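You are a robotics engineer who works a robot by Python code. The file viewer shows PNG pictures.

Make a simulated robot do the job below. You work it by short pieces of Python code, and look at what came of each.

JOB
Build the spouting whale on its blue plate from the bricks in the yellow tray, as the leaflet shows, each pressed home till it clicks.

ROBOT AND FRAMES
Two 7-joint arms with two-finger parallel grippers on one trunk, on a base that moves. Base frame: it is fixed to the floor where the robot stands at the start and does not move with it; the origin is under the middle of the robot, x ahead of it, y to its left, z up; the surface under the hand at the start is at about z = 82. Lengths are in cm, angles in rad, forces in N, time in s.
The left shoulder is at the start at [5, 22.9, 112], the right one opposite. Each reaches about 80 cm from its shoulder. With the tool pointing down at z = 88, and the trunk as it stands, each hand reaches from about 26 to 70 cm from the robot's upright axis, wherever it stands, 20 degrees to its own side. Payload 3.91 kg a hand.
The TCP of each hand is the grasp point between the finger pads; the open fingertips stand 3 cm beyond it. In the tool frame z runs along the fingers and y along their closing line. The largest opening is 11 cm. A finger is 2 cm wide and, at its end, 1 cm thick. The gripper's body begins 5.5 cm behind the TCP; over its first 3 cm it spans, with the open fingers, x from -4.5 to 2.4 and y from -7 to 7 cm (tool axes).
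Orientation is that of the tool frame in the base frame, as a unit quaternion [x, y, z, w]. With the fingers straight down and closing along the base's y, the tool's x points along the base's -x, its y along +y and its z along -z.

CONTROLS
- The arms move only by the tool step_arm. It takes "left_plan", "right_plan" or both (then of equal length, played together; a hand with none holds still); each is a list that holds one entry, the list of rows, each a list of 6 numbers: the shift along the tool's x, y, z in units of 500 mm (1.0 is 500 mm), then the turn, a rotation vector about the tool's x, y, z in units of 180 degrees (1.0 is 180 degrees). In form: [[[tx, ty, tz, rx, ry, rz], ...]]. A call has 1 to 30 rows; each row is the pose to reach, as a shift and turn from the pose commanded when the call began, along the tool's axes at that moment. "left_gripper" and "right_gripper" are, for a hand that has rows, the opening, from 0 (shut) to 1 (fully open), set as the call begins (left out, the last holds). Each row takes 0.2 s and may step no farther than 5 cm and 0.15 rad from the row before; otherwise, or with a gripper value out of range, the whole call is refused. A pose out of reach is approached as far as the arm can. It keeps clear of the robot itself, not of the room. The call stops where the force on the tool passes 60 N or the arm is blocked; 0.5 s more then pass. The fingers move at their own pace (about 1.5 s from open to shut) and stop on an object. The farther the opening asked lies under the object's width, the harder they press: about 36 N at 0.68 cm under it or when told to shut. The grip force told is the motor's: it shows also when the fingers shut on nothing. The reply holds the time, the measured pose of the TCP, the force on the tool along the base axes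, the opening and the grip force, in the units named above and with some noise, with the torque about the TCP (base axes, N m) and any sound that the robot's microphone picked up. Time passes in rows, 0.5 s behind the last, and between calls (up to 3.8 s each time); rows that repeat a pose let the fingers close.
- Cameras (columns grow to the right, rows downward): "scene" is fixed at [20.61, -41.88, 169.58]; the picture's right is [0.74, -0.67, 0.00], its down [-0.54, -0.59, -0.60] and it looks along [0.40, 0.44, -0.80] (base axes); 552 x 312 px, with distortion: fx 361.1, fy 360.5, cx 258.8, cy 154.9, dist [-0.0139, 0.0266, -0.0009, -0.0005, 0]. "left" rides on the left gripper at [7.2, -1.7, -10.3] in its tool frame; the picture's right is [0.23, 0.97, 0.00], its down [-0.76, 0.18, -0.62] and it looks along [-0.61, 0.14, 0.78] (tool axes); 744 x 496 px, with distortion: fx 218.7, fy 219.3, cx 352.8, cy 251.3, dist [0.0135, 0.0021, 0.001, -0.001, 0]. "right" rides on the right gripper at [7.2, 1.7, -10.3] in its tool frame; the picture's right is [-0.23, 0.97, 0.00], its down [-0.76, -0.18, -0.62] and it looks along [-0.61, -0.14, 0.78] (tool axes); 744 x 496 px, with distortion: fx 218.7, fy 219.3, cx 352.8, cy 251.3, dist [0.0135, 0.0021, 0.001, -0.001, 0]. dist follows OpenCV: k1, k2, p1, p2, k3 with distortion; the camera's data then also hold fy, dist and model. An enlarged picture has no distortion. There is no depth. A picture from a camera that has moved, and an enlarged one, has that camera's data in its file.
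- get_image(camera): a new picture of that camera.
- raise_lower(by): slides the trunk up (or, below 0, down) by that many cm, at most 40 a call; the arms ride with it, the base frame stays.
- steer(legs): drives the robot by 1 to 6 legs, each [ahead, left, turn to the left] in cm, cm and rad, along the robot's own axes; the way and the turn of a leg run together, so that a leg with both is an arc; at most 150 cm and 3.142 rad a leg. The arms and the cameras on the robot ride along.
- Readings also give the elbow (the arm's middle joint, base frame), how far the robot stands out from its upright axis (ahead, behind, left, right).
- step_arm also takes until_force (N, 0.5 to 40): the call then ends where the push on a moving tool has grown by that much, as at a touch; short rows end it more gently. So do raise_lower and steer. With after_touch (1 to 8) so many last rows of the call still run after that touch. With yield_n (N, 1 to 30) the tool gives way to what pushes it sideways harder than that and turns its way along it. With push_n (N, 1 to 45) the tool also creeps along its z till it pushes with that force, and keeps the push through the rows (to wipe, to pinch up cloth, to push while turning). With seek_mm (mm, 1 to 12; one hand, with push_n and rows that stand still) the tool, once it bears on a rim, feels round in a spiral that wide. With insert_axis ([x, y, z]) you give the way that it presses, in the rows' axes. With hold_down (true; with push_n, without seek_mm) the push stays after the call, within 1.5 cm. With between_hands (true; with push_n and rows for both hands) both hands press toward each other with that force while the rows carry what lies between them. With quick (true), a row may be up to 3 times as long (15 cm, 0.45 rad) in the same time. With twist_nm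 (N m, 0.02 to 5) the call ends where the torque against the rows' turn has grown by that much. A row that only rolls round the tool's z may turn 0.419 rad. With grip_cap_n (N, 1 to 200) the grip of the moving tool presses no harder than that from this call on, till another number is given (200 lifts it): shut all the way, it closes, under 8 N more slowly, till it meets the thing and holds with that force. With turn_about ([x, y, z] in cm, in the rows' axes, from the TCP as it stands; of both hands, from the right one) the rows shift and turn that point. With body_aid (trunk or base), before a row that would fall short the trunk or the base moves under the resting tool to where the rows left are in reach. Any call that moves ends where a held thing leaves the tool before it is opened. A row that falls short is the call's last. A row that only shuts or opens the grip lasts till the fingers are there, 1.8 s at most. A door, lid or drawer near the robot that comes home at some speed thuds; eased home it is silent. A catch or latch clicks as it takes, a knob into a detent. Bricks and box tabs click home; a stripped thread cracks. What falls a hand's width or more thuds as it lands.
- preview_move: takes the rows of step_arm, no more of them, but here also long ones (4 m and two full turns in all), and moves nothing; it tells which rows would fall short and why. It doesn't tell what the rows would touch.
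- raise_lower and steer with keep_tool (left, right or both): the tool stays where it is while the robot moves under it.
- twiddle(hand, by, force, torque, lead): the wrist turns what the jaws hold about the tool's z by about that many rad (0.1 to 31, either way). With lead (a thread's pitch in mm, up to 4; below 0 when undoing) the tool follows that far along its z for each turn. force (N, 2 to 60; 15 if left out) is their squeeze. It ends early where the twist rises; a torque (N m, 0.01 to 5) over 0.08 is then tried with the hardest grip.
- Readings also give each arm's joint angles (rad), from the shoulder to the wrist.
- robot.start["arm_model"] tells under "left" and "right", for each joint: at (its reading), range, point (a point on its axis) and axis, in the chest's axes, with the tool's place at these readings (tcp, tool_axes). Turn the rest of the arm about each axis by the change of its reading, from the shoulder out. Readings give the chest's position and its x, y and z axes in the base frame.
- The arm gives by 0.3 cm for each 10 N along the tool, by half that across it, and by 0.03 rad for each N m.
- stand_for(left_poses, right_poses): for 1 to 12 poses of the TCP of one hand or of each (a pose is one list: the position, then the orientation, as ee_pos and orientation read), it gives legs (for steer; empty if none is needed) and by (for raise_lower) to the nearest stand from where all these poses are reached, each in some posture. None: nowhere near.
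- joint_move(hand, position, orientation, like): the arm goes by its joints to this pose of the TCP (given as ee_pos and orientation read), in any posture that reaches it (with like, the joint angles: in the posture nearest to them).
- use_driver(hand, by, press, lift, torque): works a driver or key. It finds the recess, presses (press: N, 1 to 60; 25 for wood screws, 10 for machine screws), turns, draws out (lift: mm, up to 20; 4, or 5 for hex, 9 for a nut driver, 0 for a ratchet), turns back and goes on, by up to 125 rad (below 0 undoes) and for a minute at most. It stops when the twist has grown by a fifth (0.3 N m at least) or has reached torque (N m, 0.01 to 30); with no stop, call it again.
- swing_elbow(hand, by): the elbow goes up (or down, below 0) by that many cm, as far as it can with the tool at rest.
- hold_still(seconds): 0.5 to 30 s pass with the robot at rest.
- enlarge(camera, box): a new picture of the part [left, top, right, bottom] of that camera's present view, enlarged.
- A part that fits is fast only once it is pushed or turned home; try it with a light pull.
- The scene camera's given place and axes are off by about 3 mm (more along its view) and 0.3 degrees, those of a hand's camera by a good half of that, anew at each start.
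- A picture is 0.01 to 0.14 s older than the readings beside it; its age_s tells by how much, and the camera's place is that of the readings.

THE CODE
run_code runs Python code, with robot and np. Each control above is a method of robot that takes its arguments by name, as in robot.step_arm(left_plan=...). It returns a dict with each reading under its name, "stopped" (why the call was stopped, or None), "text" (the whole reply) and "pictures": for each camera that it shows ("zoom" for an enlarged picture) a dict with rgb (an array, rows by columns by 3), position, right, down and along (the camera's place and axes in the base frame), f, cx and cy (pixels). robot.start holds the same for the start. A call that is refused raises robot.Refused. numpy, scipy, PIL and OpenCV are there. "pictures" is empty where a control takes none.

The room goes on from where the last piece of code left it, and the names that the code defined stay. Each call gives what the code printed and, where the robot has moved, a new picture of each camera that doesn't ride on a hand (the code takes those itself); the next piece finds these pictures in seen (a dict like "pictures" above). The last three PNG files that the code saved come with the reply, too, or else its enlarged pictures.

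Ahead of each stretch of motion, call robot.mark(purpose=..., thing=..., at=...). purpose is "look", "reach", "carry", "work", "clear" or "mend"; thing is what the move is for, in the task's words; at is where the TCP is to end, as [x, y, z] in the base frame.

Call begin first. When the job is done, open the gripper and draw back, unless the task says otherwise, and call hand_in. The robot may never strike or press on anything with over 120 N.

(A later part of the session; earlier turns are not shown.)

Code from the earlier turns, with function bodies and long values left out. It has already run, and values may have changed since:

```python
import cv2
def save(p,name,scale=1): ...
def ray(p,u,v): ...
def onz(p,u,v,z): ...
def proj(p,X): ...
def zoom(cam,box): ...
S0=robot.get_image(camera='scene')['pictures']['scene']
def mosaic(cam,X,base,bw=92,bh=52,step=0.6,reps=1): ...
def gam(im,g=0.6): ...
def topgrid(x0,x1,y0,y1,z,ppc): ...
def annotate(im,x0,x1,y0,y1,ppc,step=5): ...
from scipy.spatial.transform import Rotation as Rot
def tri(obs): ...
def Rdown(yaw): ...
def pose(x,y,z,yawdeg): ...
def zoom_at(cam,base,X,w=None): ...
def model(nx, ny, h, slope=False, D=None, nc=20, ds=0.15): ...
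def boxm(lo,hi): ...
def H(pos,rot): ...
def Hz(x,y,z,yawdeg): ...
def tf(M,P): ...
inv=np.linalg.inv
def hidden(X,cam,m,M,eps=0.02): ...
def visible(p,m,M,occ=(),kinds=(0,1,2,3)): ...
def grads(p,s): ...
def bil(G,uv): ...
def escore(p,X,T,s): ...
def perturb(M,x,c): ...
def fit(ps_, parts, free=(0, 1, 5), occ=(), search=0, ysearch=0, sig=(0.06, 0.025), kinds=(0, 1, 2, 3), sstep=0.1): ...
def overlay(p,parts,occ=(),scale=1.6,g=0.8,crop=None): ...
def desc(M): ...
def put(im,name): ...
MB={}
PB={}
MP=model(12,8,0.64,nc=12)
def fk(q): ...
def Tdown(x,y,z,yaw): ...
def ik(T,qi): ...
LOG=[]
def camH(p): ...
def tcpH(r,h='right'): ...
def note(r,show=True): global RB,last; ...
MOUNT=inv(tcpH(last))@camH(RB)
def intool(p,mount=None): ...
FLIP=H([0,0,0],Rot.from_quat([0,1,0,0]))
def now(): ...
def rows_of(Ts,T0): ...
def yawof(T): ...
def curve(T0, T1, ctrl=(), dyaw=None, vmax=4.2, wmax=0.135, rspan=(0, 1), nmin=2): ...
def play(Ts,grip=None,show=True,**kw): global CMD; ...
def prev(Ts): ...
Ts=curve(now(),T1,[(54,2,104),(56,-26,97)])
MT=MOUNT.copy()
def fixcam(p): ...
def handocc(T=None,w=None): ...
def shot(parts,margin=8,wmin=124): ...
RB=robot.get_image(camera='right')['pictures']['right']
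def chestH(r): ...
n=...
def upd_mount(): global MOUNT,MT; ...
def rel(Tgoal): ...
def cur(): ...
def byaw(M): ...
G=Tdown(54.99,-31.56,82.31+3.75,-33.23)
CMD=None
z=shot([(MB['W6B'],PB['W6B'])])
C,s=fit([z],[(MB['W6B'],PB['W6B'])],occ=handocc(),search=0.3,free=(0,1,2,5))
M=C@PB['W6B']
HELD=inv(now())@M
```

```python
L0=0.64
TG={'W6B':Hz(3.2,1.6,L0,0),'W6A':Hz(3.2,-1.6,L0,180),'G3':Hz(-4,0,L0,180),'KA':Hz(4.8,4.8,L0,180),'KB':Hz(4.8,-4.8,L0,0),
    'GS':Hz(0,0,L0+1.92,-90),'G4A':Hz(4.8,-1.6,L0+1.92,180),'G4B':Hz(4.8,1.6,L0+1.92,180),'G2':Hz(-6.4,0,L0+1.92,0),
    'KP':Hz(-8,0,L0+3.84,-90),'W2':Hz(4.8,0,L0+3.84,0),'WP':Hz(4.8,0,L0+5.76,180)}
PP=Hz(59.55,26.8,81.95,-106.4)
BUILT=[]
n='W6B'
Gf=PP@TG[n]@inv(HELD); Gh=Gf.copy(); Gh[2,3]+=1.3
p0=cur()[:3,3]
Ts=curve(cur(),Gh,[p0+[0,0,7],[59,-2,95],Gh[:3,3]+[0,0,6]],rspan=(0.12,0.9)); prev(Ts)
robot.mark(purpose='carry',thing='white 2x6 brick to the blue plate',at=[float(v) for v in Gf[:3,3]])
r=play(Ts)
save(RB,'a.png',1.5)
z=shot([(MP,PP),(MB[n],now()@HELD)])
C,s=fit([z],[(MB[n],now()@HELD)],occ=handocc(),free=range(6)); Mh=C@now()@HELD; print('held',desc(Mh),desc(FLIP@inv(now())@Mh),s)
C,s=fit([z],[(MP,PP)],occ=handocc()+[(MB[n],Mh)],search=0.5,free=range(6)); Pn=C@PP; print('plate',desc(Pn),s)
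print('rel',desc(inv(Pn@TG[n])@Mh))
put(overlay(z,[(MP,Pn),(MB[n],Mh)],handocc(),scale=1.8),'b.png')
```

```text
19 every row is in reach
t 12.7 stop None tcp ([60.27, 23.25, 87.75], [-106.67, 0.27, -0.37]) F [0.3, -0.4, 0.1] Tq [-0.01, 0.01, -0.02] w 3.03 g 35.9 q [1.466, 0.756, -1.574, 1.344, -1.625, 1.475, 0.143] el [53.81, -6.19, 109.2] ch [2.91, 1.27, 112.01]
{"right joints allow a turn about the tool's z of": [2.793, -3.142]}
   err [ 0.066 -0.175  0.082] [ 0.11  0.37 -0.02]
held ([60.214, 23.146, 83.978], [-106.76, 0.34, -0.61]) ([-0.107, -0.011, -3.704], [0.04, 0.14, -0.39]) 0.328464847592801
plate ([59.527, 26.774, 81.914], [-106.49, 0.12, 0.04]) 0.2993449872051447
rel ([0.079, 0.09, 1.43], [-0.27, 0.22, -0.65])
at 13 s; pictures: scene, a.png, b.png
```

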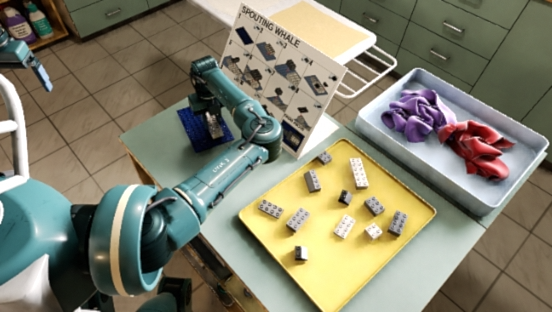

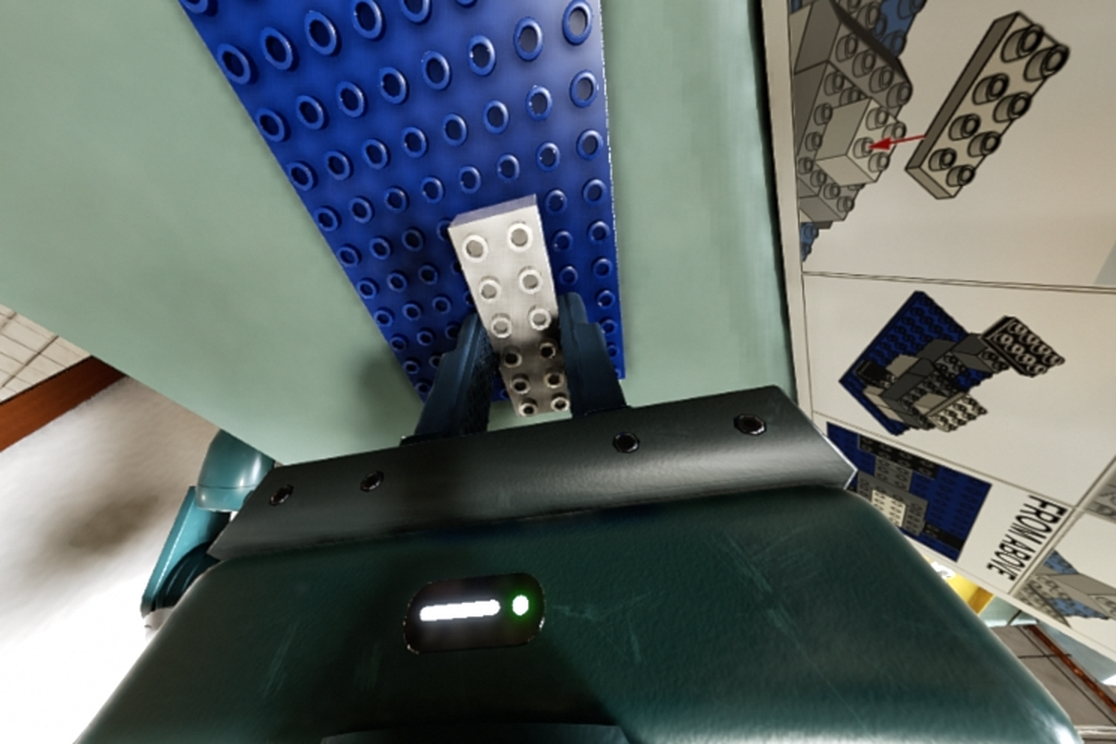

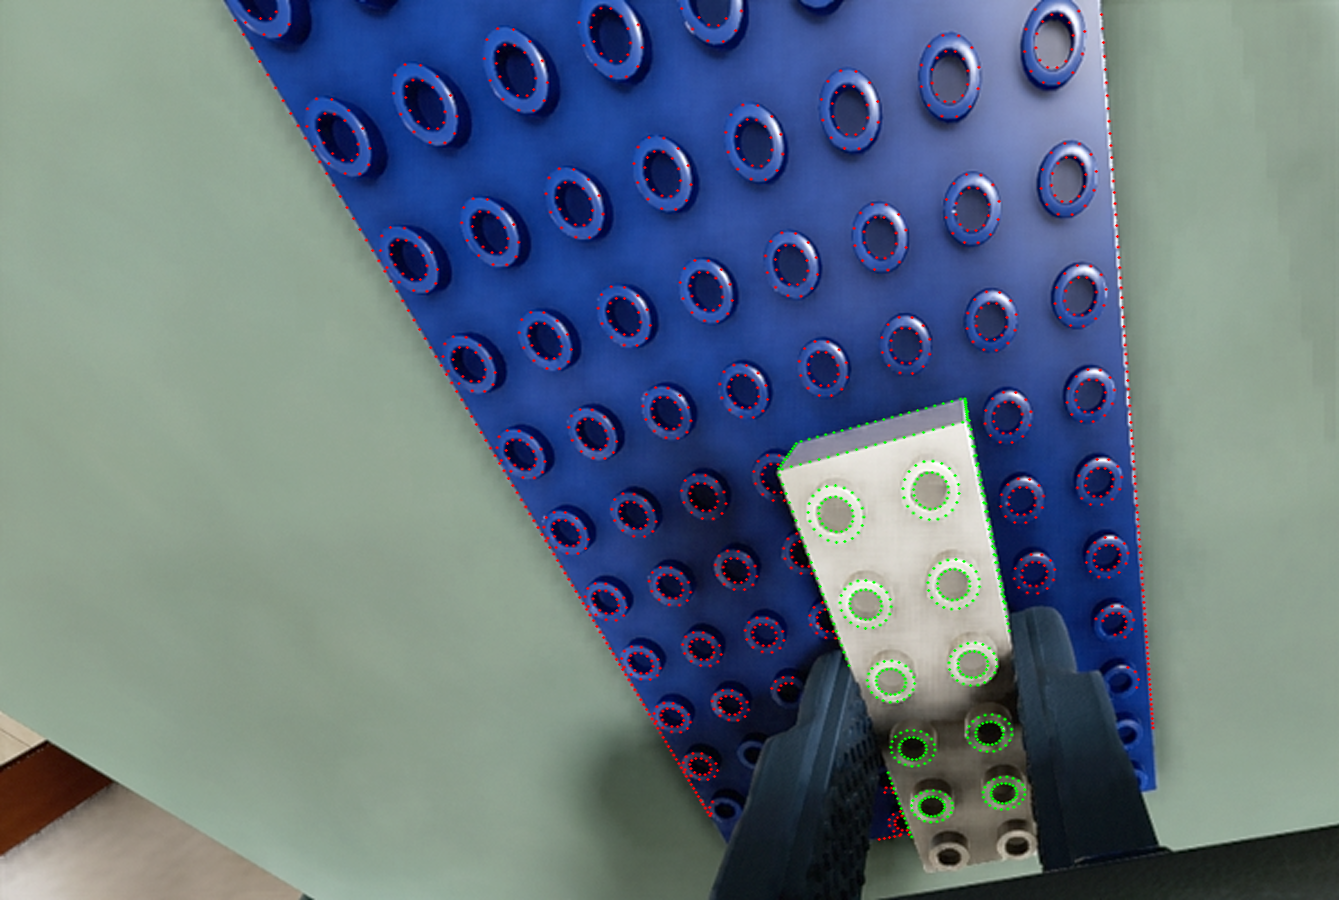

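```python
def handocc(T=None,w=None):
    T=now() if T is None else T; w=last['right_width'] if w is None else w; h=w/2
    return [(boxm((-1.1,h-0.03,-6),(1.1,h+1.25,3.08)),T),(boxm((-1.1,-h-1.25,-6),(1.1,-h+0.03,3.08)),T),
            (boxm((-1.15,h,-6),(1.15,h+1.8,1.4)),T),(boxm((-1.15,-h-1.8,-6),(1.15,-h,1.4)),T),(boxm((-4.5,-7,-8.5),(2.3,7,-5.4)),T)]
def struct(P=None):
    P=PP if P is None else P; return [(MP,P)]+[(MB[k],P@TG[k]) for k in BUILT]
def measure(n,search=0.2,img='a.png',hfree=range(6),hsearch=0,Mh0=None):
    global PP,HELD,Mh,REL
    Mh=now()@HELD if Mh0 is None else Mh0; ho=handocc()
    z=shot([(MB[n],Mh)]); so=[q for q in struct()[1:]]
    C,s1=fit([z],[(MB[n],Mh)],occ=ho+so,free=hfree,search=hsearch,sig=(0.04,0.02)); Mh=C@Mh; HELD=inv(now())@Mh
    zw=shot(struct()); zm=shot([(MB[n],Mh)],wmin=230)
    C,s2=fit([zw,zm],struct(),occ=ho+[(MB[n],Mh)],search=search,free=range(6),sig=(0.05,0.025)); PP=C@PP
    REL=inv(PP)@Mh; D=REL.copy(); D[:3,3]-=TG[n][:3,3]; D[:3,:3]=REL[:3,:3]@TG[n][:3,:3].T
    print('  in tool',desc(FLIP@HELD),round(s1,3),'plate',desc(PP),round(s2,3)); print('  OFF',desc(D))
    if img: put(np.hstack([overlay(z,[(MB[n],Mh)],ho+so,scale=1),overlay(zw,struct()+[(MB[n],Mh)],ho,scale=1)]),img)
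    return D
def goal(n,dz,du=0,dv=0):
    return PP@Hz(du,dv,dz,0)@TG[n]@inv(HELD)
PP=Pn; D=measure(n,0)
r=play(curve(cur(),rel(goal(n,0.6)),vmax=0.6))
D=measure(n)
```

```text
in tool ([-0.093, -0.001, -3.706], [0.14, 0.1, -0.24]) 0.318 plate ([59.526, 26.774, 81.913], [-106.52, 0.13, 0.03]) 0.297
  OFF ([0.091, 0.102, 1.429], [-0.15, 0.17, -0.49])
t 13.3 stop None tcp ([60.22, 23.41, 86.83], [-106.67, 0.12, 0.23]) F [0.1, 0.2, -0.2] Tq [0.05, 0.01, 0.01] w 3.03 g 35.7 q [1.454, 0.742, -1.581, 1.333, -1.637, 1.464, 0.148] el [53.71, -5.63, 109.25] ch [2.92, 1.28, 112.01]
{"right joints allow a turn about the tool's z of": [2.793, -3.142]}
   err [ 0.026 -0.055  0.011] [ 0.1   0.4  -0.06]
  in tool ([-0.09, -0.005, -3.709], [0.14, 0.09, -0.34]) 0.317 plate ([59.511, 26.751, 81.908], [-106.44, 0.21, -0.03]) 0.296
  OFF ([-0.124, -0.075, 0.536], [-0.12, -0.11, -0.06])
at 13 s; pictures: scene, a.png
```

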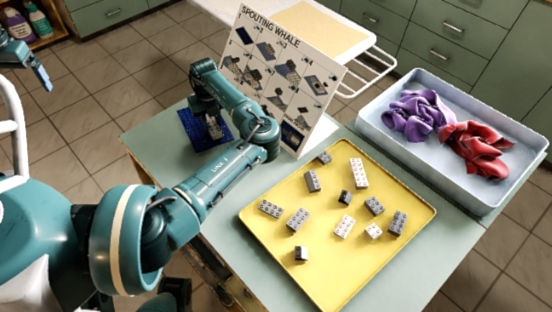

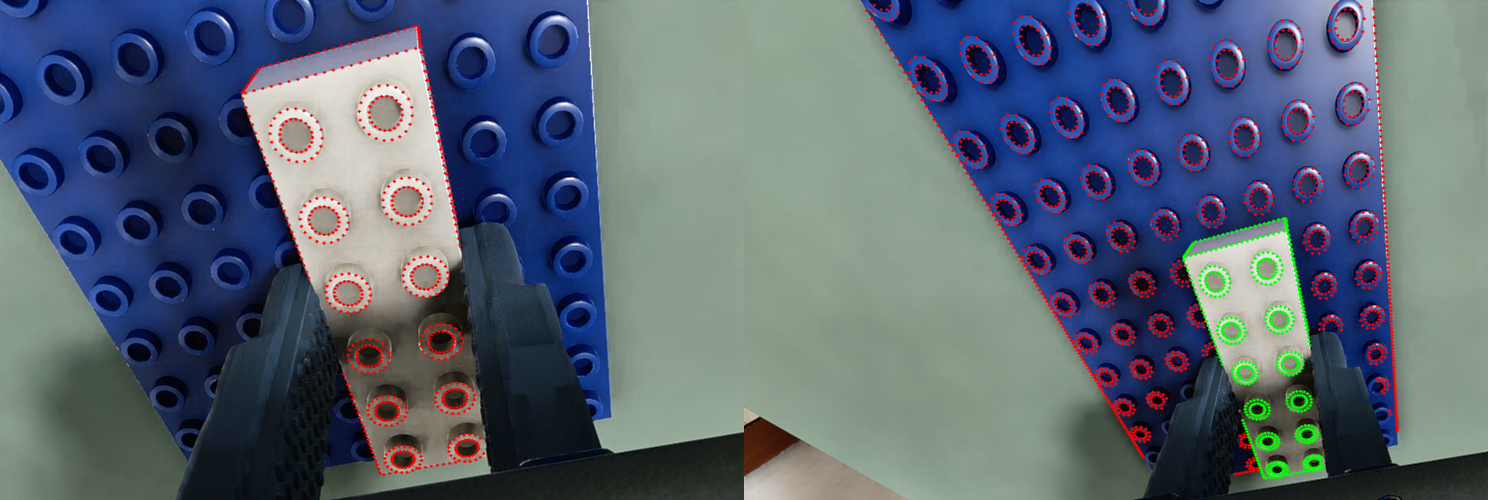

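```python
G1=rel(goal(n,0.45,-0.04,-0.03)); G2_=G1.copy(); G2_[2,3]-=0.2; G3_=G1.copy(); G3_[2,3]-=0.4
robot.mark(purpose='work',thing='press white 2x6 brick home',at=[float(v) for v in goal(n,0)[:3,3]])
r=play([G1,G2_,G3_],until_force=8)
D=measure(n)
```

```text
t 14.3 stop None tcp ([60.34, 23.34, 86.73], [-106.67, 0.12, 0.23]) F [0.2, -0.1, 4.7] Tq [-0.05, 0.01, 0.0] w 3.03 g 36.2 q [1.45, 0.745, -1.581, 1.33, -1.639, 1.459, 0.143] el [53.87, -5.56, 109.04] ch [2.87, 1.25, 112.02]
{"right joints allow a turn about the tool's z of": [2.793, -3.142]}
   err [ 0.185 -0.094  0.356] [ 0.02  0.48 -0.18]
  in tool ([-0.089, -0.005, -3.709], [0.13, 0.07, -0.3]) 0.313 plate ([59.653, 26.744, 81.923], [-106.41, 0.09, -0.01]) 0.295
  OFF ([-0.004, -0.009, 0.373], [-0.16, 0.0, -0.03])
at 14 s; pictures: scene, a.png
```

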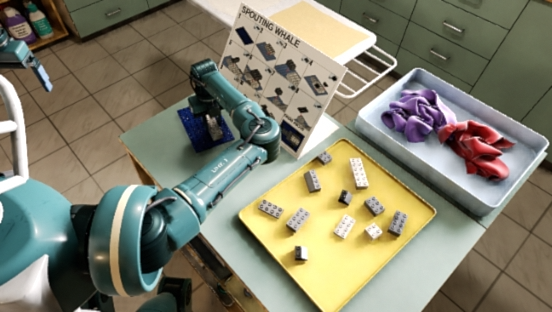

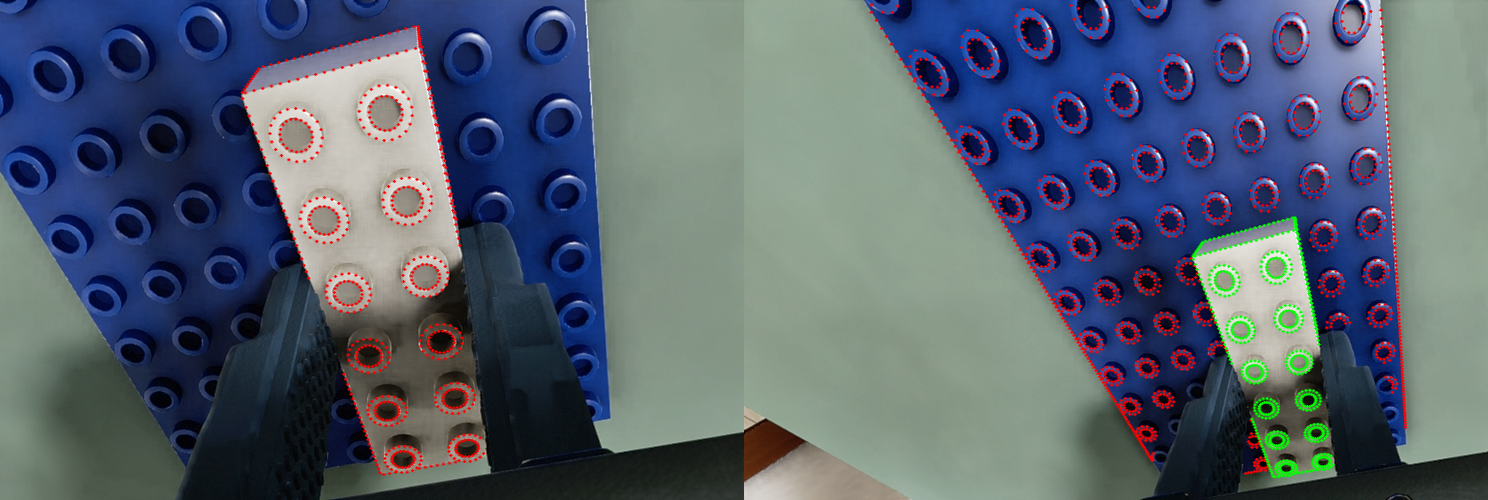

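```python
r=play([cur()]*7,push_n=30)
print(r['text'])
D=measure(n)
```

```text
t 15.9 stop None tcp ([60.25, 23.22, 86.66], [-106.83, 0.48, 0.5]) F [-2.0, -7.5, 29.2] Tq [-0.27, 0.06, 0.04] w 3.03 g 36.2 q [1.443, 0.744, -1.58, 1.326, -1.646, 1.452, 0.143] el [54.17, -5.68, 108.8] ch [2.74, 1.18, 112.04]
{'left_mean force': [0.06, -0.12, 0.07], 'right_mean force': [-1.24, -5.52, 24.83], "right joints allow a turn about the tool's z of": [2.793, -3.142]}
clock: 15.9
left_ee_pos: [22.41, 49.69, 107.61]
left_orientation: [-0.404, 0.915, 0.0, 0.002]
left_contact_force: [0.4, 0.1, 0.6]
left_mean force: [0.06, -0.12, 0.07]
left_torque: [-0.04, 0.01, -0.04]
left_width: 11.0
left_grasp_force: 0.0
left_joint angles: [1.698, 0.628, -1.292, 1.536, -1.473, 1.925, -2.201]
left_elbow: [-5.29, 50.74, 115.89]
right_ee_pos: [60.25, 23.22, 86.66]
right_orientation: [0.803, 0.596, 0.006, 0.001]
right_contact_force: [-2.0, -7.5, 29.2]
right_mean force: [-1.24, -5.52, 24.83]
right_torque: [-0.27, 0.06, 0.04]
right_width: 3.03
right_grasp_force: 36.2
right_joint angles: [1.443, 0.744, -1.58, 1.326, -1.646, 1.452, 0.143]
right_elbow: [54.17, -5.68, 108.8]
right joints allow a turn about the tool's z of: [2.793, -3.142]
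trunk travel left (down, up): [-34.0, 16.3]
robot x, y, heading: [3.28, 1.73, 0.83]
stands out: [64.5, 29.5, 46.6, 48.5]
chest position: [2.74, 1.18, 112.04]
chest axes: [[0.673, 0.7397, 0.0033], [-0.7397, 0.673, -0.0011], [-0.003, -0.0017, 1.0]]
  in tool ([-0.087, -0.005, -3.708], [0.14, 0.02, -0.32]) 0.319 plate ([59.624, 26.715, 81.982], [-106.46, 0.14, -0.07]) 0.297
  OFF ([-0.007, -0.009, 0.307], [-0.18, 0.26, 0.23])
at 16 s; pictures: scene, a.png
```

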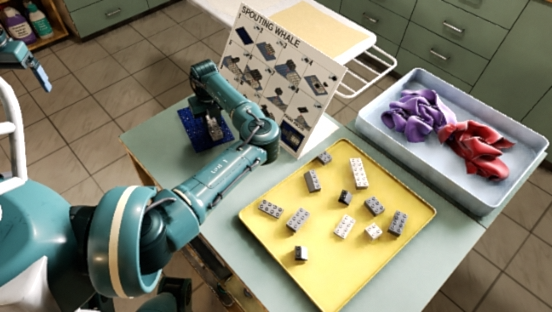

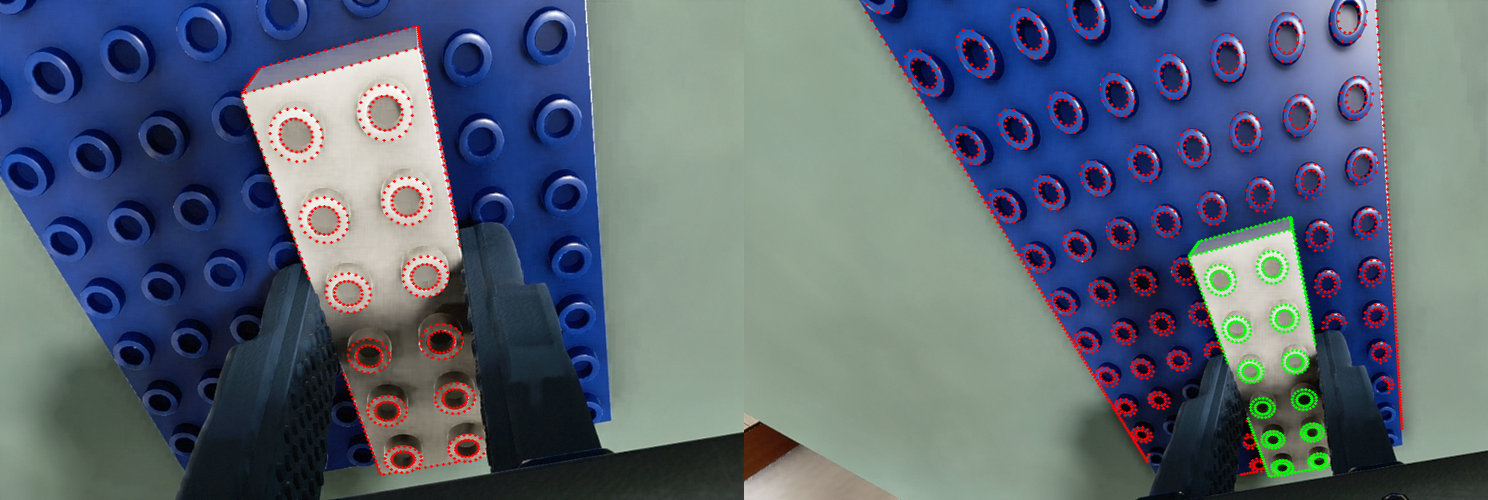

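```python
r=play([cur()]*8,push_n=45)
print([l for l in r['text'].split('\n') if not l.startswith(('left','right','chest','trunk','robot','stands'))])
D=measure(n)
```

```text
t 17.8 stop None tcp ([60.32, 23.35, 86.19], [-106.83, 0.78, 0.29]) F [-3.1, -8.5, 44.0] Tq [-0.27, 0.16, 0.07] w 3.03 g 36.1 q [1.431, 0.74, -1.578, 1.316, -1.649, 1.436, 0.134] el [53.73, -5.5, 108.78] ch [2.65, 1.06, 112.04]
{'left_mean force': [0.1, -0.02, -0.08], 'right_mean force': [-2.9, -8.88, 40.39], "right joints allow a turn about the tool's z of": [2.793, -3.142], 'heard': 'click'}
['clock: 17.8', 'heard: click']
  in tool ([-0.03, -0.005, -3.51], [0.19, -0.63, -0.35]) 0.313 plate ([59.628, 26.755, 82.063], [-106.48, 0.09, -0.16]) 0.294
  OFF ([-0.007, 0.001, 0.03], [-0.12, -0.02, 0.04])
at 18 s; pictures: scene, a.png
```

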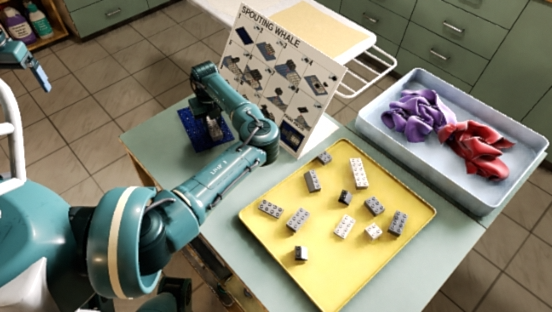

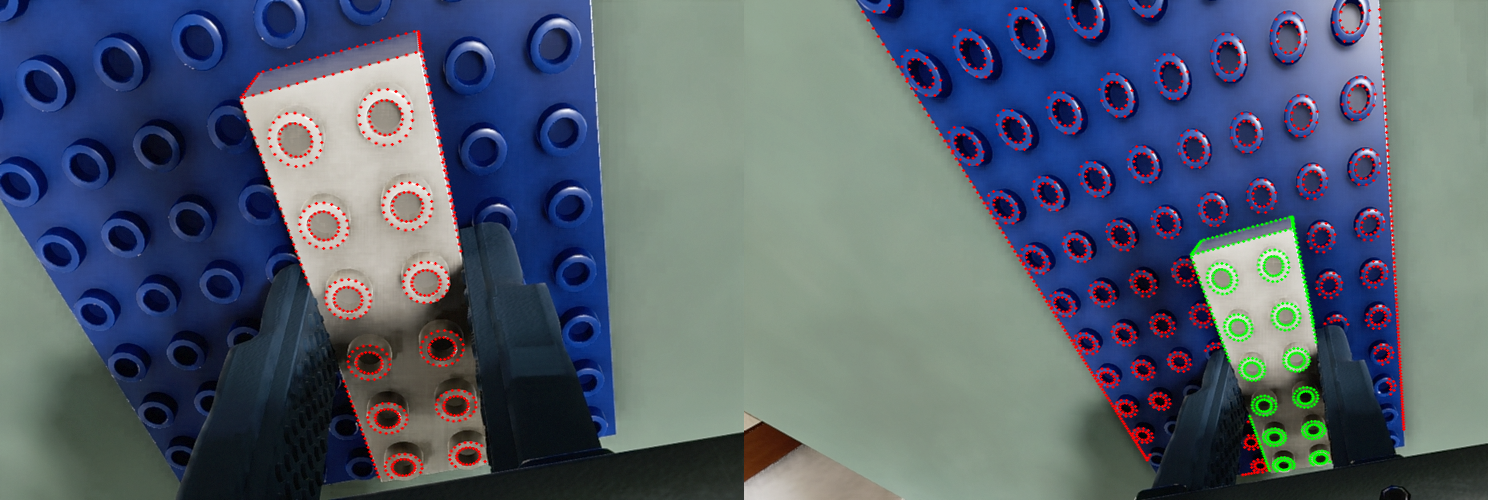

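```python
def up(T,d):
    G=T.copy(); G[2,3]+=d; return G
robot.mark(purpose='clear',thing='white 2x6 brick',at=[float(v) for v in up(now(),5)[:3,3]])
r=play([up(cur(),0.4)])
D=measure(n,0)
```

```text
t 18.3 stop None tcp ([60.32, 23.36, 86.19], [-106.83, 0.78, 0.29]) F [-3.7, -8.2, 36.6] Tq [-0.16, 0.12, 0.06] w 3.03 g 36.4 q [1.433, 0.742, -1.578, 1.319, -1.649, 1.438, 0.138] el [53.73, -5.5, 108.78] ch [2.71, 1.21, 111.94]
{"right joints allow a turn about the tool's z of": [2.793, -3.142]}
   err [ 0.009 -0.001 -0.399] [-0.01  0.01  0.  ]
  in tool ([-0.028, -0.01, -3.513], [0.18, -0.58, -0.48]) 0.317 plate ([59.643, 26.752, 82.067], [-106.5, 0.1, -0.13]) 0.294
  OFF ([-0.005, -0.009, 0.024], [-0.12, 0.02, -0.12])
at 18 s; pictures: scene, a.png
```

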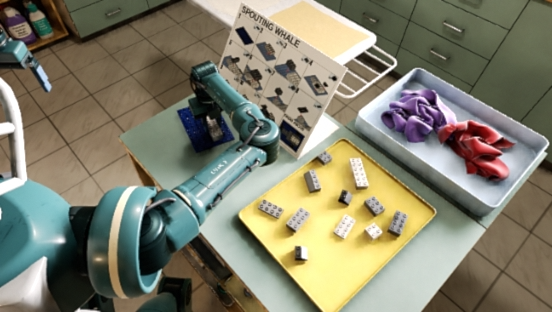

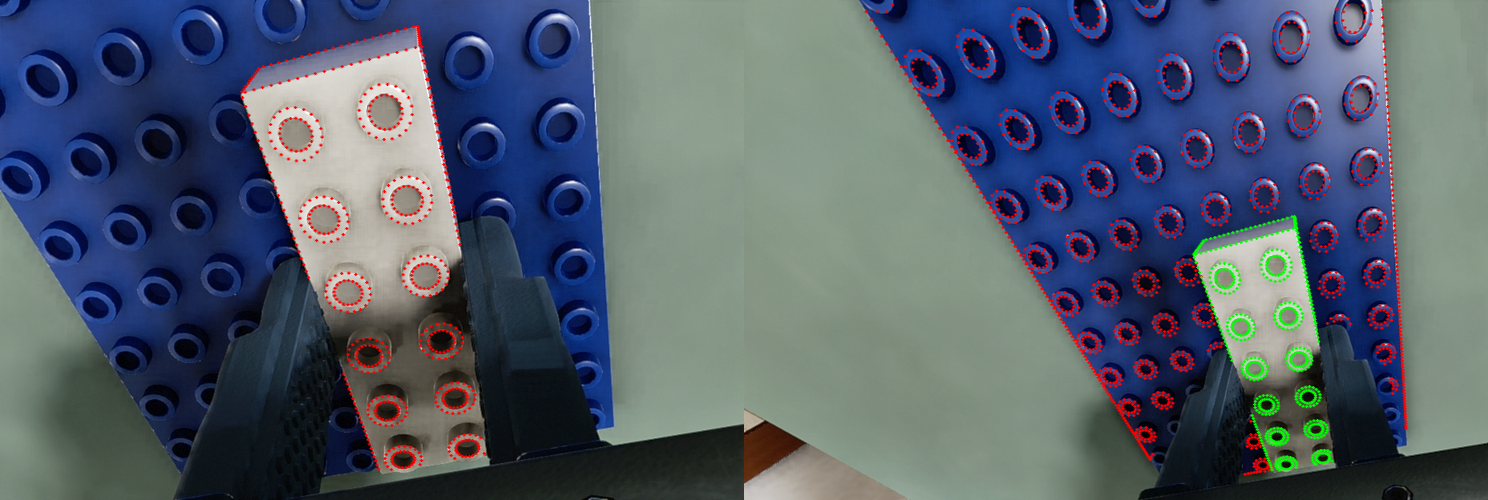

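```python
zs0=zoom_at('scene',S0,[59,31,83])
r=play([up(cur(),0.7),up(cur(),1.3),up(cur(),1.6)])
D=measure(n,0)
zs1=zoom_at('scene',S0,[59,31,83]); put(np.vstack([cv2.resize(q['rgb'],None,fx=2,fy=2,interpolation=cv2.INTER_CUBIC) for q in (zs0,zs1)]),'b.png')
```

```text
t 19.2 stop None tcp ([60.35, 23.54, 86.17], [-106.83, 0.78, 0.29]) F [-0.9, -1.6, 9.3] Tq [0.1, -0.02, 0.03] w 3.03 g 35.6 q [1.436, 0.745, -1.576, 1.33, -1.651, 1.44, 0.145] el [53.78, -5.85, 108.44] ch [2.92, 1.26, 111.98]
{"right joints allow a turn about the tool's z of": [2.793, -3.142]}
   err [-0.072  0.141 -2.044] [ 0.   -0.05 -0.01]
  in tool ([-0.032, -0.006, -3.507], [0.17, -0.55, -0.45]) 0.316 plate ([59.564, 26.897, 82.021], [-106.5, 0.17, -0.1]) 0.294
  OFF ([-0.008, -0.003, 0.034], [-0.14, -0.0, -0.07])
at 19 s; pictures: scene, a.png, b.png
```

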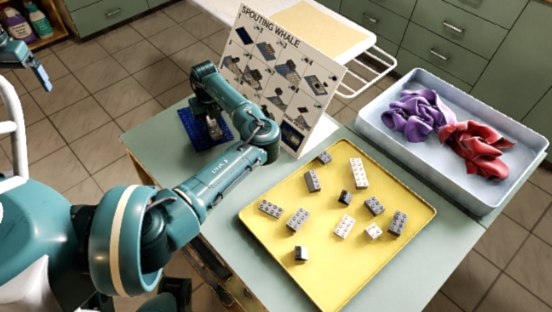

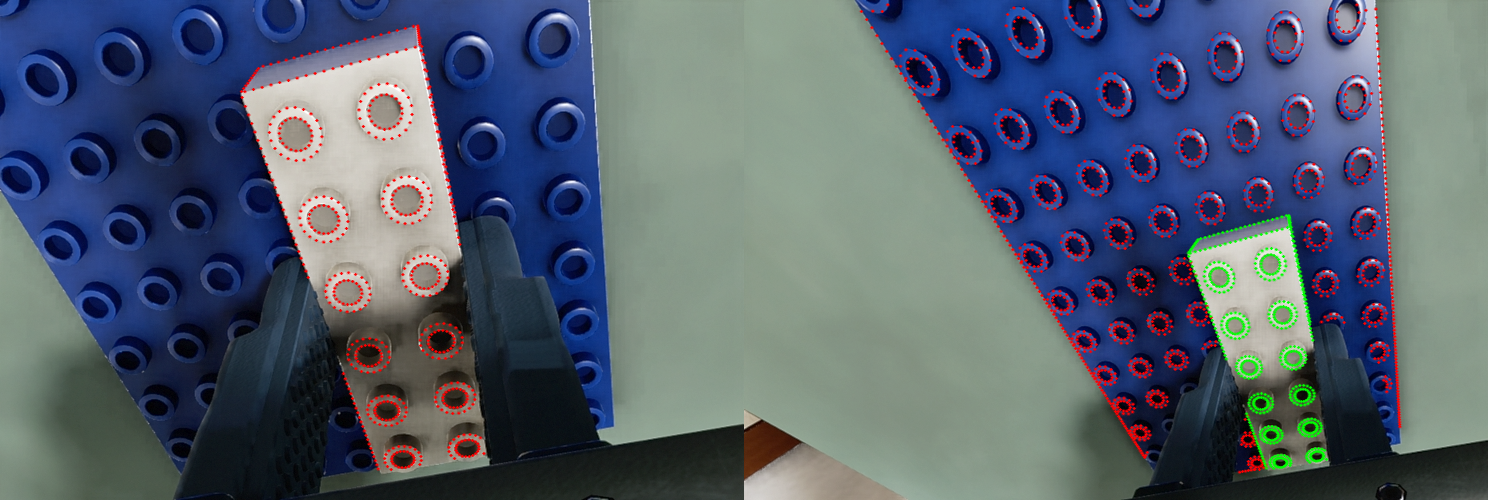

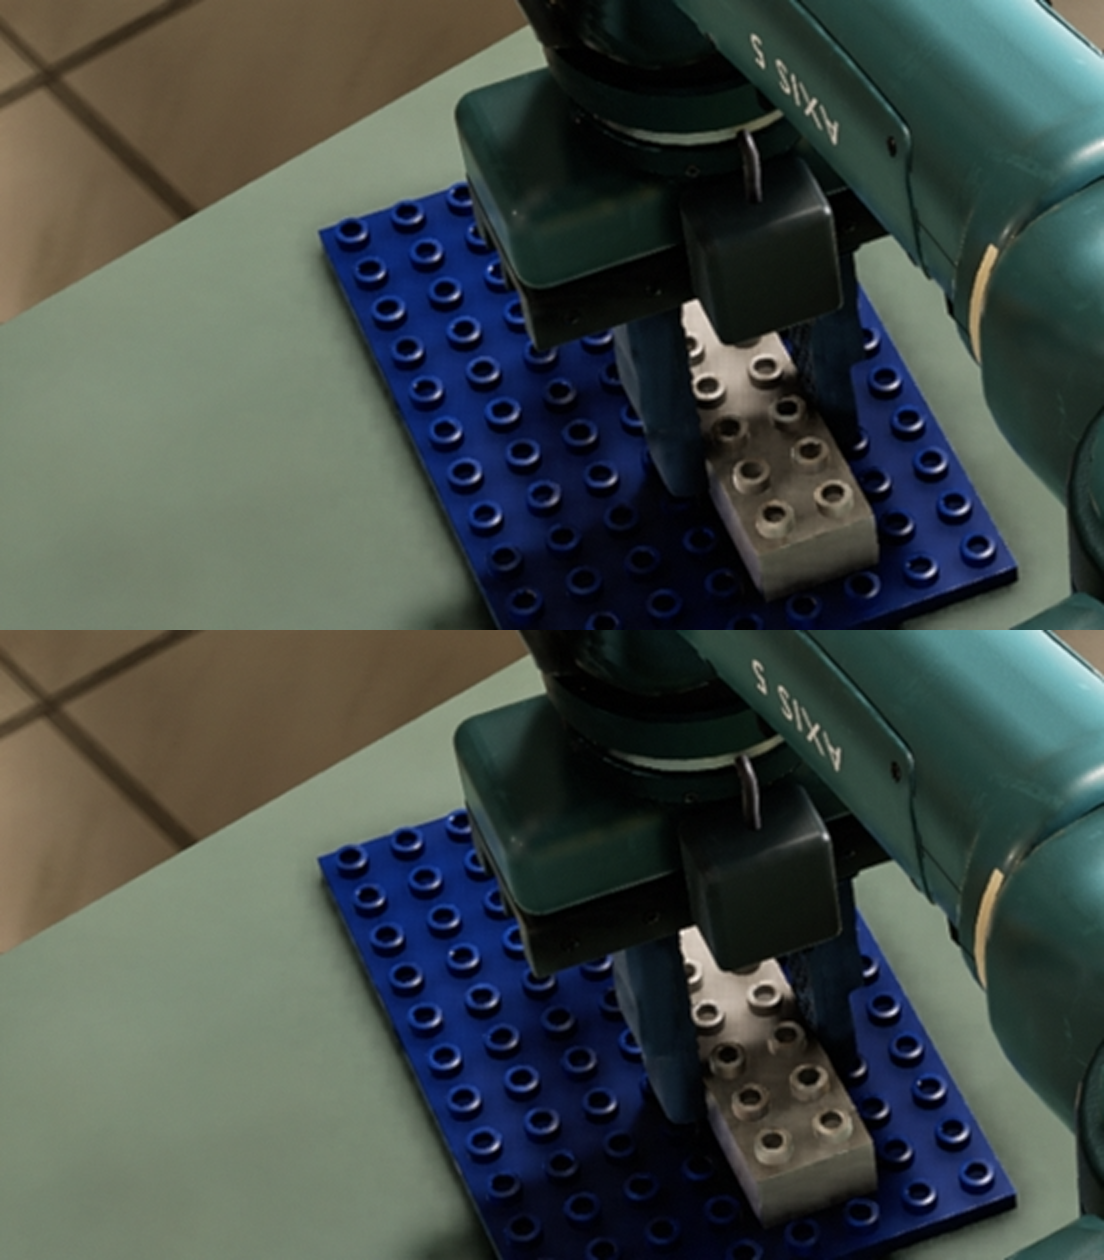

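```python
BUILT.append('W6B')
CMD=up(now(),-0.55)
n='W6A'; PB[n]=Hz(80.66,-18.25,82.33,52.55)
Gh=Tdown(80.66,-18.25,89,52.55-90)
s0=up(cur(),0.75); p0=s0[:3,3]
Ts=[up(cur(),0.5),up(cur(),0.6),s0]+curve(s0,Gh,[p0+[0,0,8],[60,-3,95],[70,-18,95],Gh[:3,3]+[0,0,5]],rspan=(0.12,0.9)); prev(Ts)
robot.mark(purpose='reach',thing='second white 2x6 brick',at=[80.66,-18.25,86.1])
r=play(Ts,grip=1)
def look(n,search=0.4,img='a.png',free=(0,1,2,5)):
    oc=handocc()+[(MB[k],PB[k]) for k in PB if k!=n and k not in BUILT]
    z=shot([(MB[n],PB[n])],wmin=150); C,s=fit([z],[(MB[n],PB[n])],occ=oc,search=search,free=free); PB[n]=C@PB[n]
    print('  ',n,desc(PB[n]),round(s,3),'in tool',desc(FLIP@inv(now())@PB[n]))
    if img: put(np.hstack([overlay(z,[(MB[n],PB[n])],oc,scale=1)[:496],RB['rgb']]),img)
look(n)
```

```text
22 every row is in reach
t 23.8 stop None tcp ([81.01, -18.18, 89.23], [-37.34, -0.4, -0.47]) F [0.1, 0.5, 0.1] Tq [0.02, -0.02, -0.05] w 10.97 g 0.1 q [1.459, 1.321, -1.576, 0.737, -1.515, 1.477, -2.244] el [51.65, -23.29, 110.92] ch [2.99, 1.28, 112.04]
{"right joints allow a turn about the tool's z of": [5.236, -0.698]}
   err [ 0.414 -0.112  0.139] [-0.77 -0.11  0.11]
   W6A ([80.773, -18.437, 82.349], [52.69, 0.0, 0.0]) 0.364 in tool ([-0.26, -0.178, -6.789], [90.03, -0.54, 0.55])
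at 24 s; pictures: scene, a.png
```

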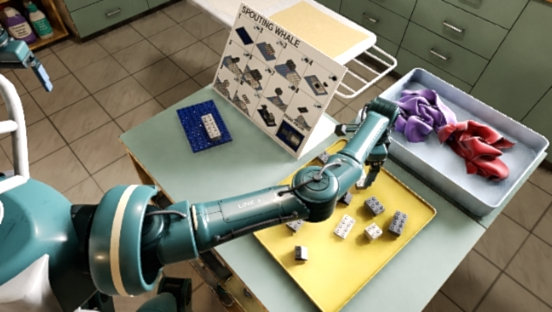

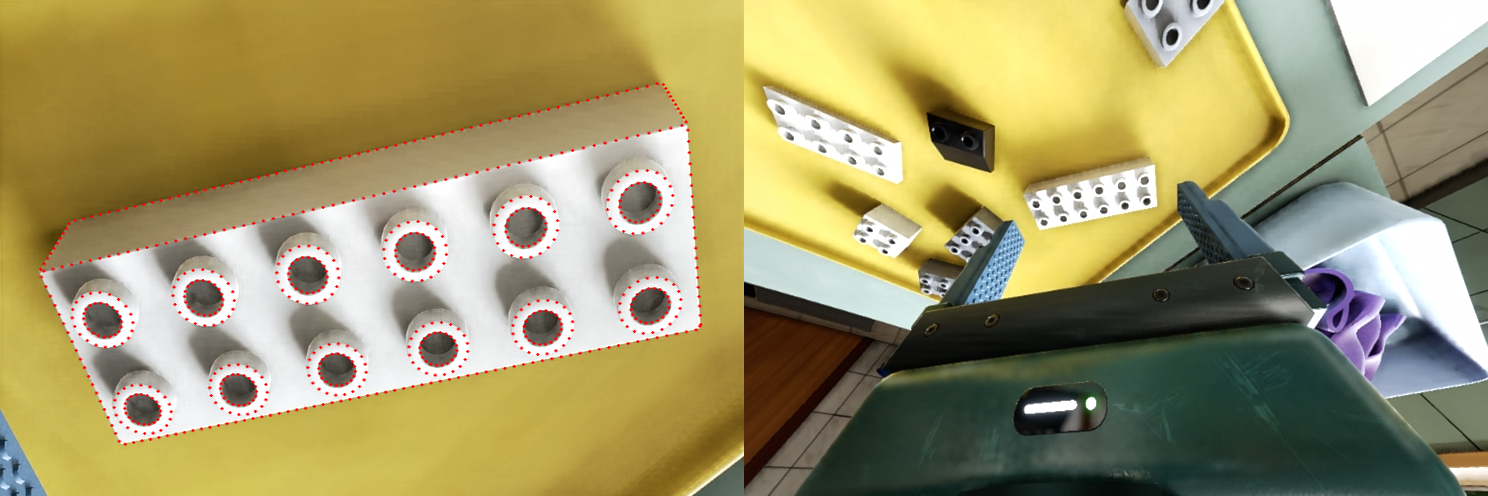

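```python
def grasp(n,ryaw,tip=0.78,off=(0,0),width=None,img='a.png',tilt=0):
    global CMD,HELD
    CMD=None; c=tf(PB[n],[off[0],off[1],tip])
    G=Tdown(c[0],c[1],c[2],byaw(PB[n])+ryaw)@H([0,0,0],Rot.from_euler('y',tilt,degrees=True))@H([0,0,-3],Rot.identity())
    r=play(curve(now(),G,vmax=1.5),show=False)
    print('  down F',r['right_contact_force'],r['stopped'],(now()[:3,3]-G[:3,3]).round(2))
    assert not r['stopped'] and abs(r['right_contact_force'][2])<4
    r=play([cur()],grip=0,show=False); print('  grip',r['right_width'],r['right_grasp_force'],r['right_contact_force'])
    look(n,0.3,img,free=range(6)); HELD=inv(now())@PB[n]
    if width: assert abs(r['right_width']-width+0.17)<0.2
def carry(n,dz=1.0,du=0,dv=0,mid=(),dyaw=None,lift=7,drop=7,rspan=(0.12,0.88)):
    global CMD,PP
    CMD=None; PP=Hz(PP[0,3],PP[1,3],81.98,byaw(PP))
    Gh=goal(n,dz,du,dv); p0=cur()[:3,3]; print('  goal yaw',round(yawof(Gh),1),'from',round(yawof(cur()),1))
    Ts=curve(cur(),Gh,[p0+[0,0,lift]]+list(mid)+[Gh[:3,3]+[0,0,drop]],rspan=rspan,dyaw=dyaw)
    t=robot.preview_move(right_plan=rows_of(Ts if len(Ts)<=30 else Ts[::-2][::-1],cur()))['text']; assert 'every row' in t,t
    robot.mark(purpose='carry',thing=NAME[n]+' to the blue plate',at=[float(v) for v in goal(n,0)[:3,3]])
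    return play(Ts)
NAME={'W6A':'white 2x6 brick','G3':'grey 2x3 brick','KA':'black slope brick','KB':'black slope brick','GS':'grey 2x4 slope brick','G4A':'grey 2x4 brick','G4B':'grey 2x4 brick','G2':'grey 2x2 brick','KP':'black 2x4 flat brick','W2':'white 2x2 brick','WP':'white 2x4 flat brick'}
def note(r,show=True):
    global last,RB
    last=r; RB=robot.get_image(camera='right')['pictures']['right']; LOG.append((r,camH(RB)))
    if show:
        print('t',r['clock'],'stop',r['stopped'],'tcp',desc(tcpH(r)@FLIP),'F',r['right_contact_force'],'Tq',r['right_torque'],'w',r['right_width'],'g',r['right_grasp_force'],'q',r['right_joint angles'],'el',r['right_elbow'],'chz',r['chest position'][2])
    ex=[l for l in r['text'].split('\n') if not l.startswith(('left_','right_','right joints allow','chest','trunk','robot x','stands','clock'))]
    if ex: print('  >>',ex)
    return r
grasp(n,-90,width=9.6)
carry(n,dz=2.9,dv=-0.25,mid=[[68,-17,95],[59,-2,95]],drop=5)
D=measure(n,0.4,'b.png')
```

```text
down F [-0.2, 0.3, 0.4] None [0.08 0.01 0.09]
  grip 9.45 35.9 [-0.2, -0.4, 0.6]
   W6A ([80.832, -18.459, 82.221], [52.83, 0.01, 0.15]) 0.365 in tool ([0.052, 0.008, -3.9], [90.19, 0.04, 0.24])
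  goal yaw -16.7 from -37.4
t 30.4 stop None tcp ([56.59, 24.71, 89.91], [-16.55, 0.15, 0.21]) F [0.5, 0.0, 1.0] Tq [-0.01, -0.01, 0.02] w 9.45 g 36.2 q [1.485, 0.733, -1.538, 1.447, -1.63, 1.534, -1.306] el [53.75, -5.44, 110.07] chz 112.08
   err [-0.101  0.08   0.619] [0.22 0.23 0.04]
  in tool ([0.044, -0.002, -3.902], [90.07, 0.18, 0.31]) 0.328 plate ([59.426, 26.986, 82.07], [-108.38, -0.07, -0.34]) 0.311
  OFF ([0.062, -0.157, 3.413], [1.81, 0.07, -0.01])
at 30 s; pictures: scene, a.png, b.png
```

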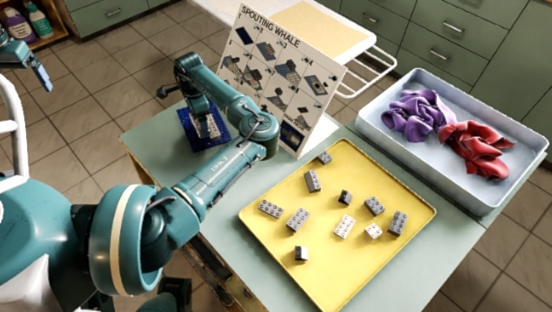

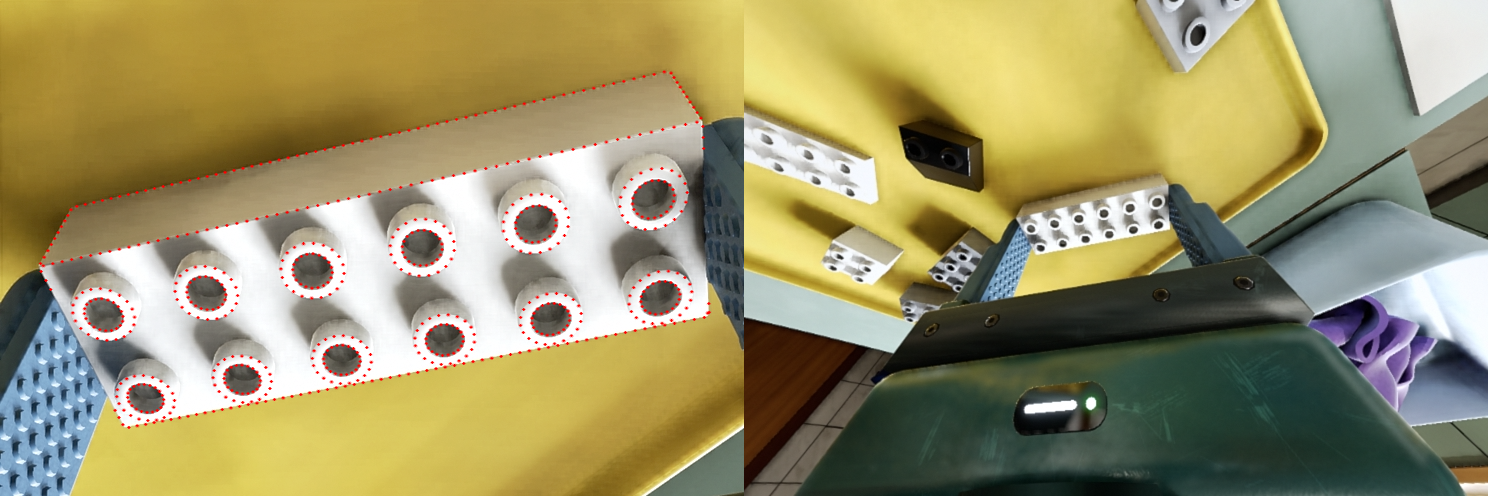

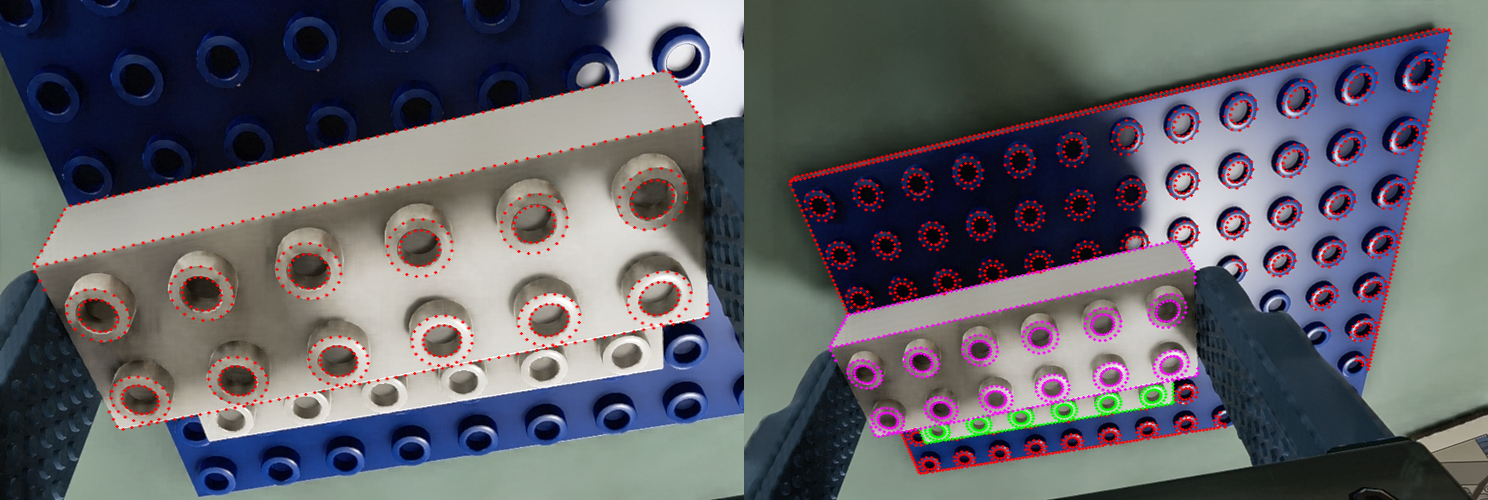

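```python
def sync(g=0.4):
    global CMD
    N=now()
    if CMD is None: CMD=N.copy(); return
    e=Rot.from_matrix(N[:3,:3]@CMD[:3,:3].T).as_rotvec()
    CMD=H(N[:3,3],Rot.from_rotvec(g*e)*Rot.from_matrix(CMD[:3,:3]))
sync(1.4)
r=play([rel(goal(n,2.8,0,-0.25)),rel(goal(n,2.1,0,-0.25)),rel(goal(n,1.4,0,-0.22)),rel(goal(n,0.9,0,-0.12)),rel(goal(n,0.7,0,-0.08))])
D=measure(n)
```

```text
t 31.7 stop None tcp ([56.76, 24.58, 87.22], [-18.3, 0.15, 0.21]) F [0.4, 0.0, -0.3] Tq [0.01, -0.02, -0.03] w 9.45 g 35.4 q [1.44, 0.726, -1.552, 1.428, -1.658, 1.485, -1.285] el [54.13, -5.36, 109.04] chz 112.08
   err [ 0.016 -0.046 -0.073] [ 0.04 -0.08  0.11]
  in tool ([0.045, 0.0, -3.899], [90.08, 0.17, 0.32]) 0.332 plate ([59.388, 26.999, 81.987], [-108.36, 0.01, -0.17]) 0.337
  OFF ([0.026, -0.009, 0.723], [0.12, 0.04, -0.23])
at 32 s; pictures: scene, a.png
```

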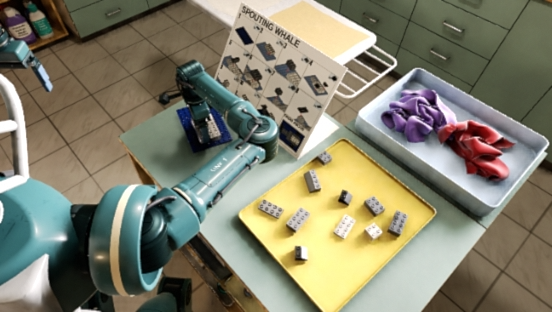

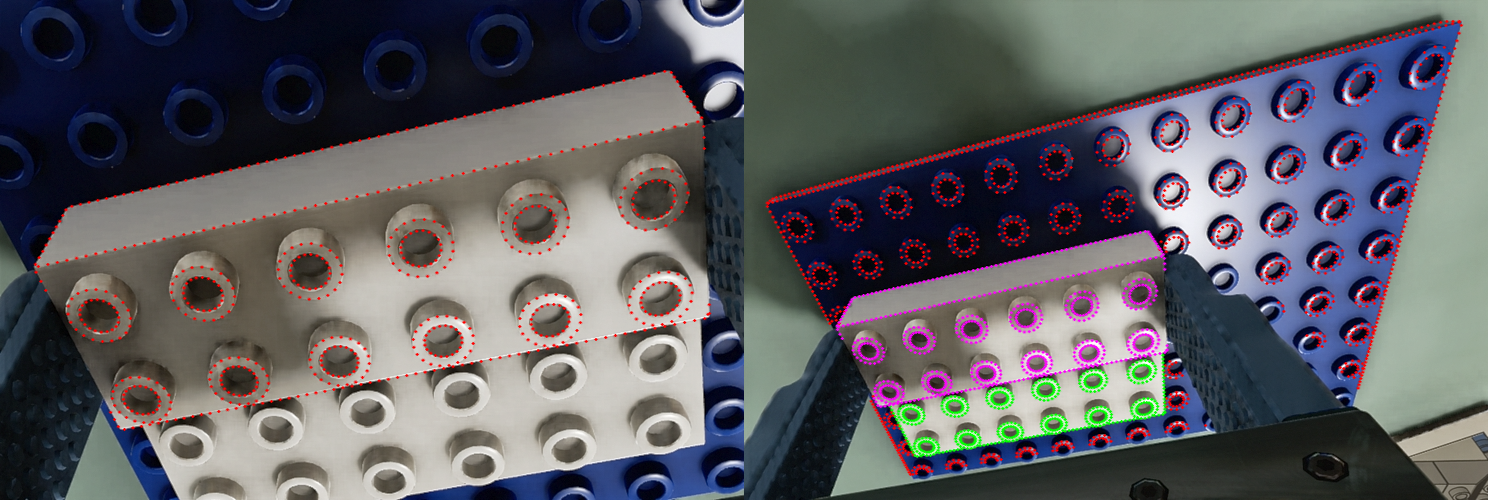

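```python
def touch(n,dz=0.12,gain=0.7,img='a.png',du=0,dv=0):
    robot.mark(purpose='work',thing='press '+NAME[n]+' home',at=[float(v) for v in goal(n,0)[:3,3]])
    d=REL[:3,3]-TG[n][:3,3]; a=du+(d[0]-du)*(1-gain); b=dv+(d[1]-dv)*(1-gain)
    r=play([rel(goal(n,min(0.55,d[2]),a,b)),rel(goal(n,0.35,a,b)),rel(goal(n,dz,a,b))],until_force=10)
    return measure(n,0,img)
KZ=17.5
def press(n,F,rows=8,img='b.png',meas=True,**kw):
    global CMD
    C0=cur().copy()
    r=play([C0]*rows,push_n=F,**kw)
    CMD=C0; CMD[2,3]=now()[2,3]-r['right_contact_force'][2]/KZ
    if meas: return measure(n,0,img)
D=touch(n)
assert abs(D[0,3])<0.08 and abs(D[1,3])<0.08
D=press(n,43,10)
```

```text
t 32.6 stop None tcp ([56.69, 24.58, 86.92], [-18.76, -0.43, 0.19]) F [0.5, -1.7, 6.0] Tq [-0.06, -0.04, 0.06] w 9.45 g 35.7 q [1.435, 0.717, -1.557, 1.419, -1.669, 1.482, -1.274] el [53.8, -5.04, 108.49] chz 111.97
   err [ 0.104 -0.046  0.129] [-0.17 -0.36 -0.28]
  in tool ([0.045, -0.001, -3.895], [90.07, 0.23, 0.33]) 0.324 plate ([59.495, 26.969, 81.965], [-108.7, 0.01, -0.15]) 0.336
  OFF ([0.004, 0.011, 0.348], [-0.06, -0.16, 0.31])
t 34.8 stop None tcp ([56.78, 24.7, 86.11], [-18.76, -0.45, 0.07]) F [-0.9, -10.0, 42.9] Tq [-0.51, 0.17, 0.04] w 9.45 g 36.1 q [1.417, 0.707, -1.559, 1.396, -1.677, 1.468, -1.285] el [53.66, -4.85, 108.13] chz 112.07
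  >> ['heard: click']
  in tool ([0.068, 0.004, -3.499], [90.2, -0.03, -0.02]) 0.305 plate ([59.469, 27.157, 81.94], [-108.69, -0.04, -0.11]) 0.319
  OFF ([-0.007, 0.025, 0.029], [0.05, 0.12, 0.85])
at 35 s; pictures: scene, a.png, b.png
```

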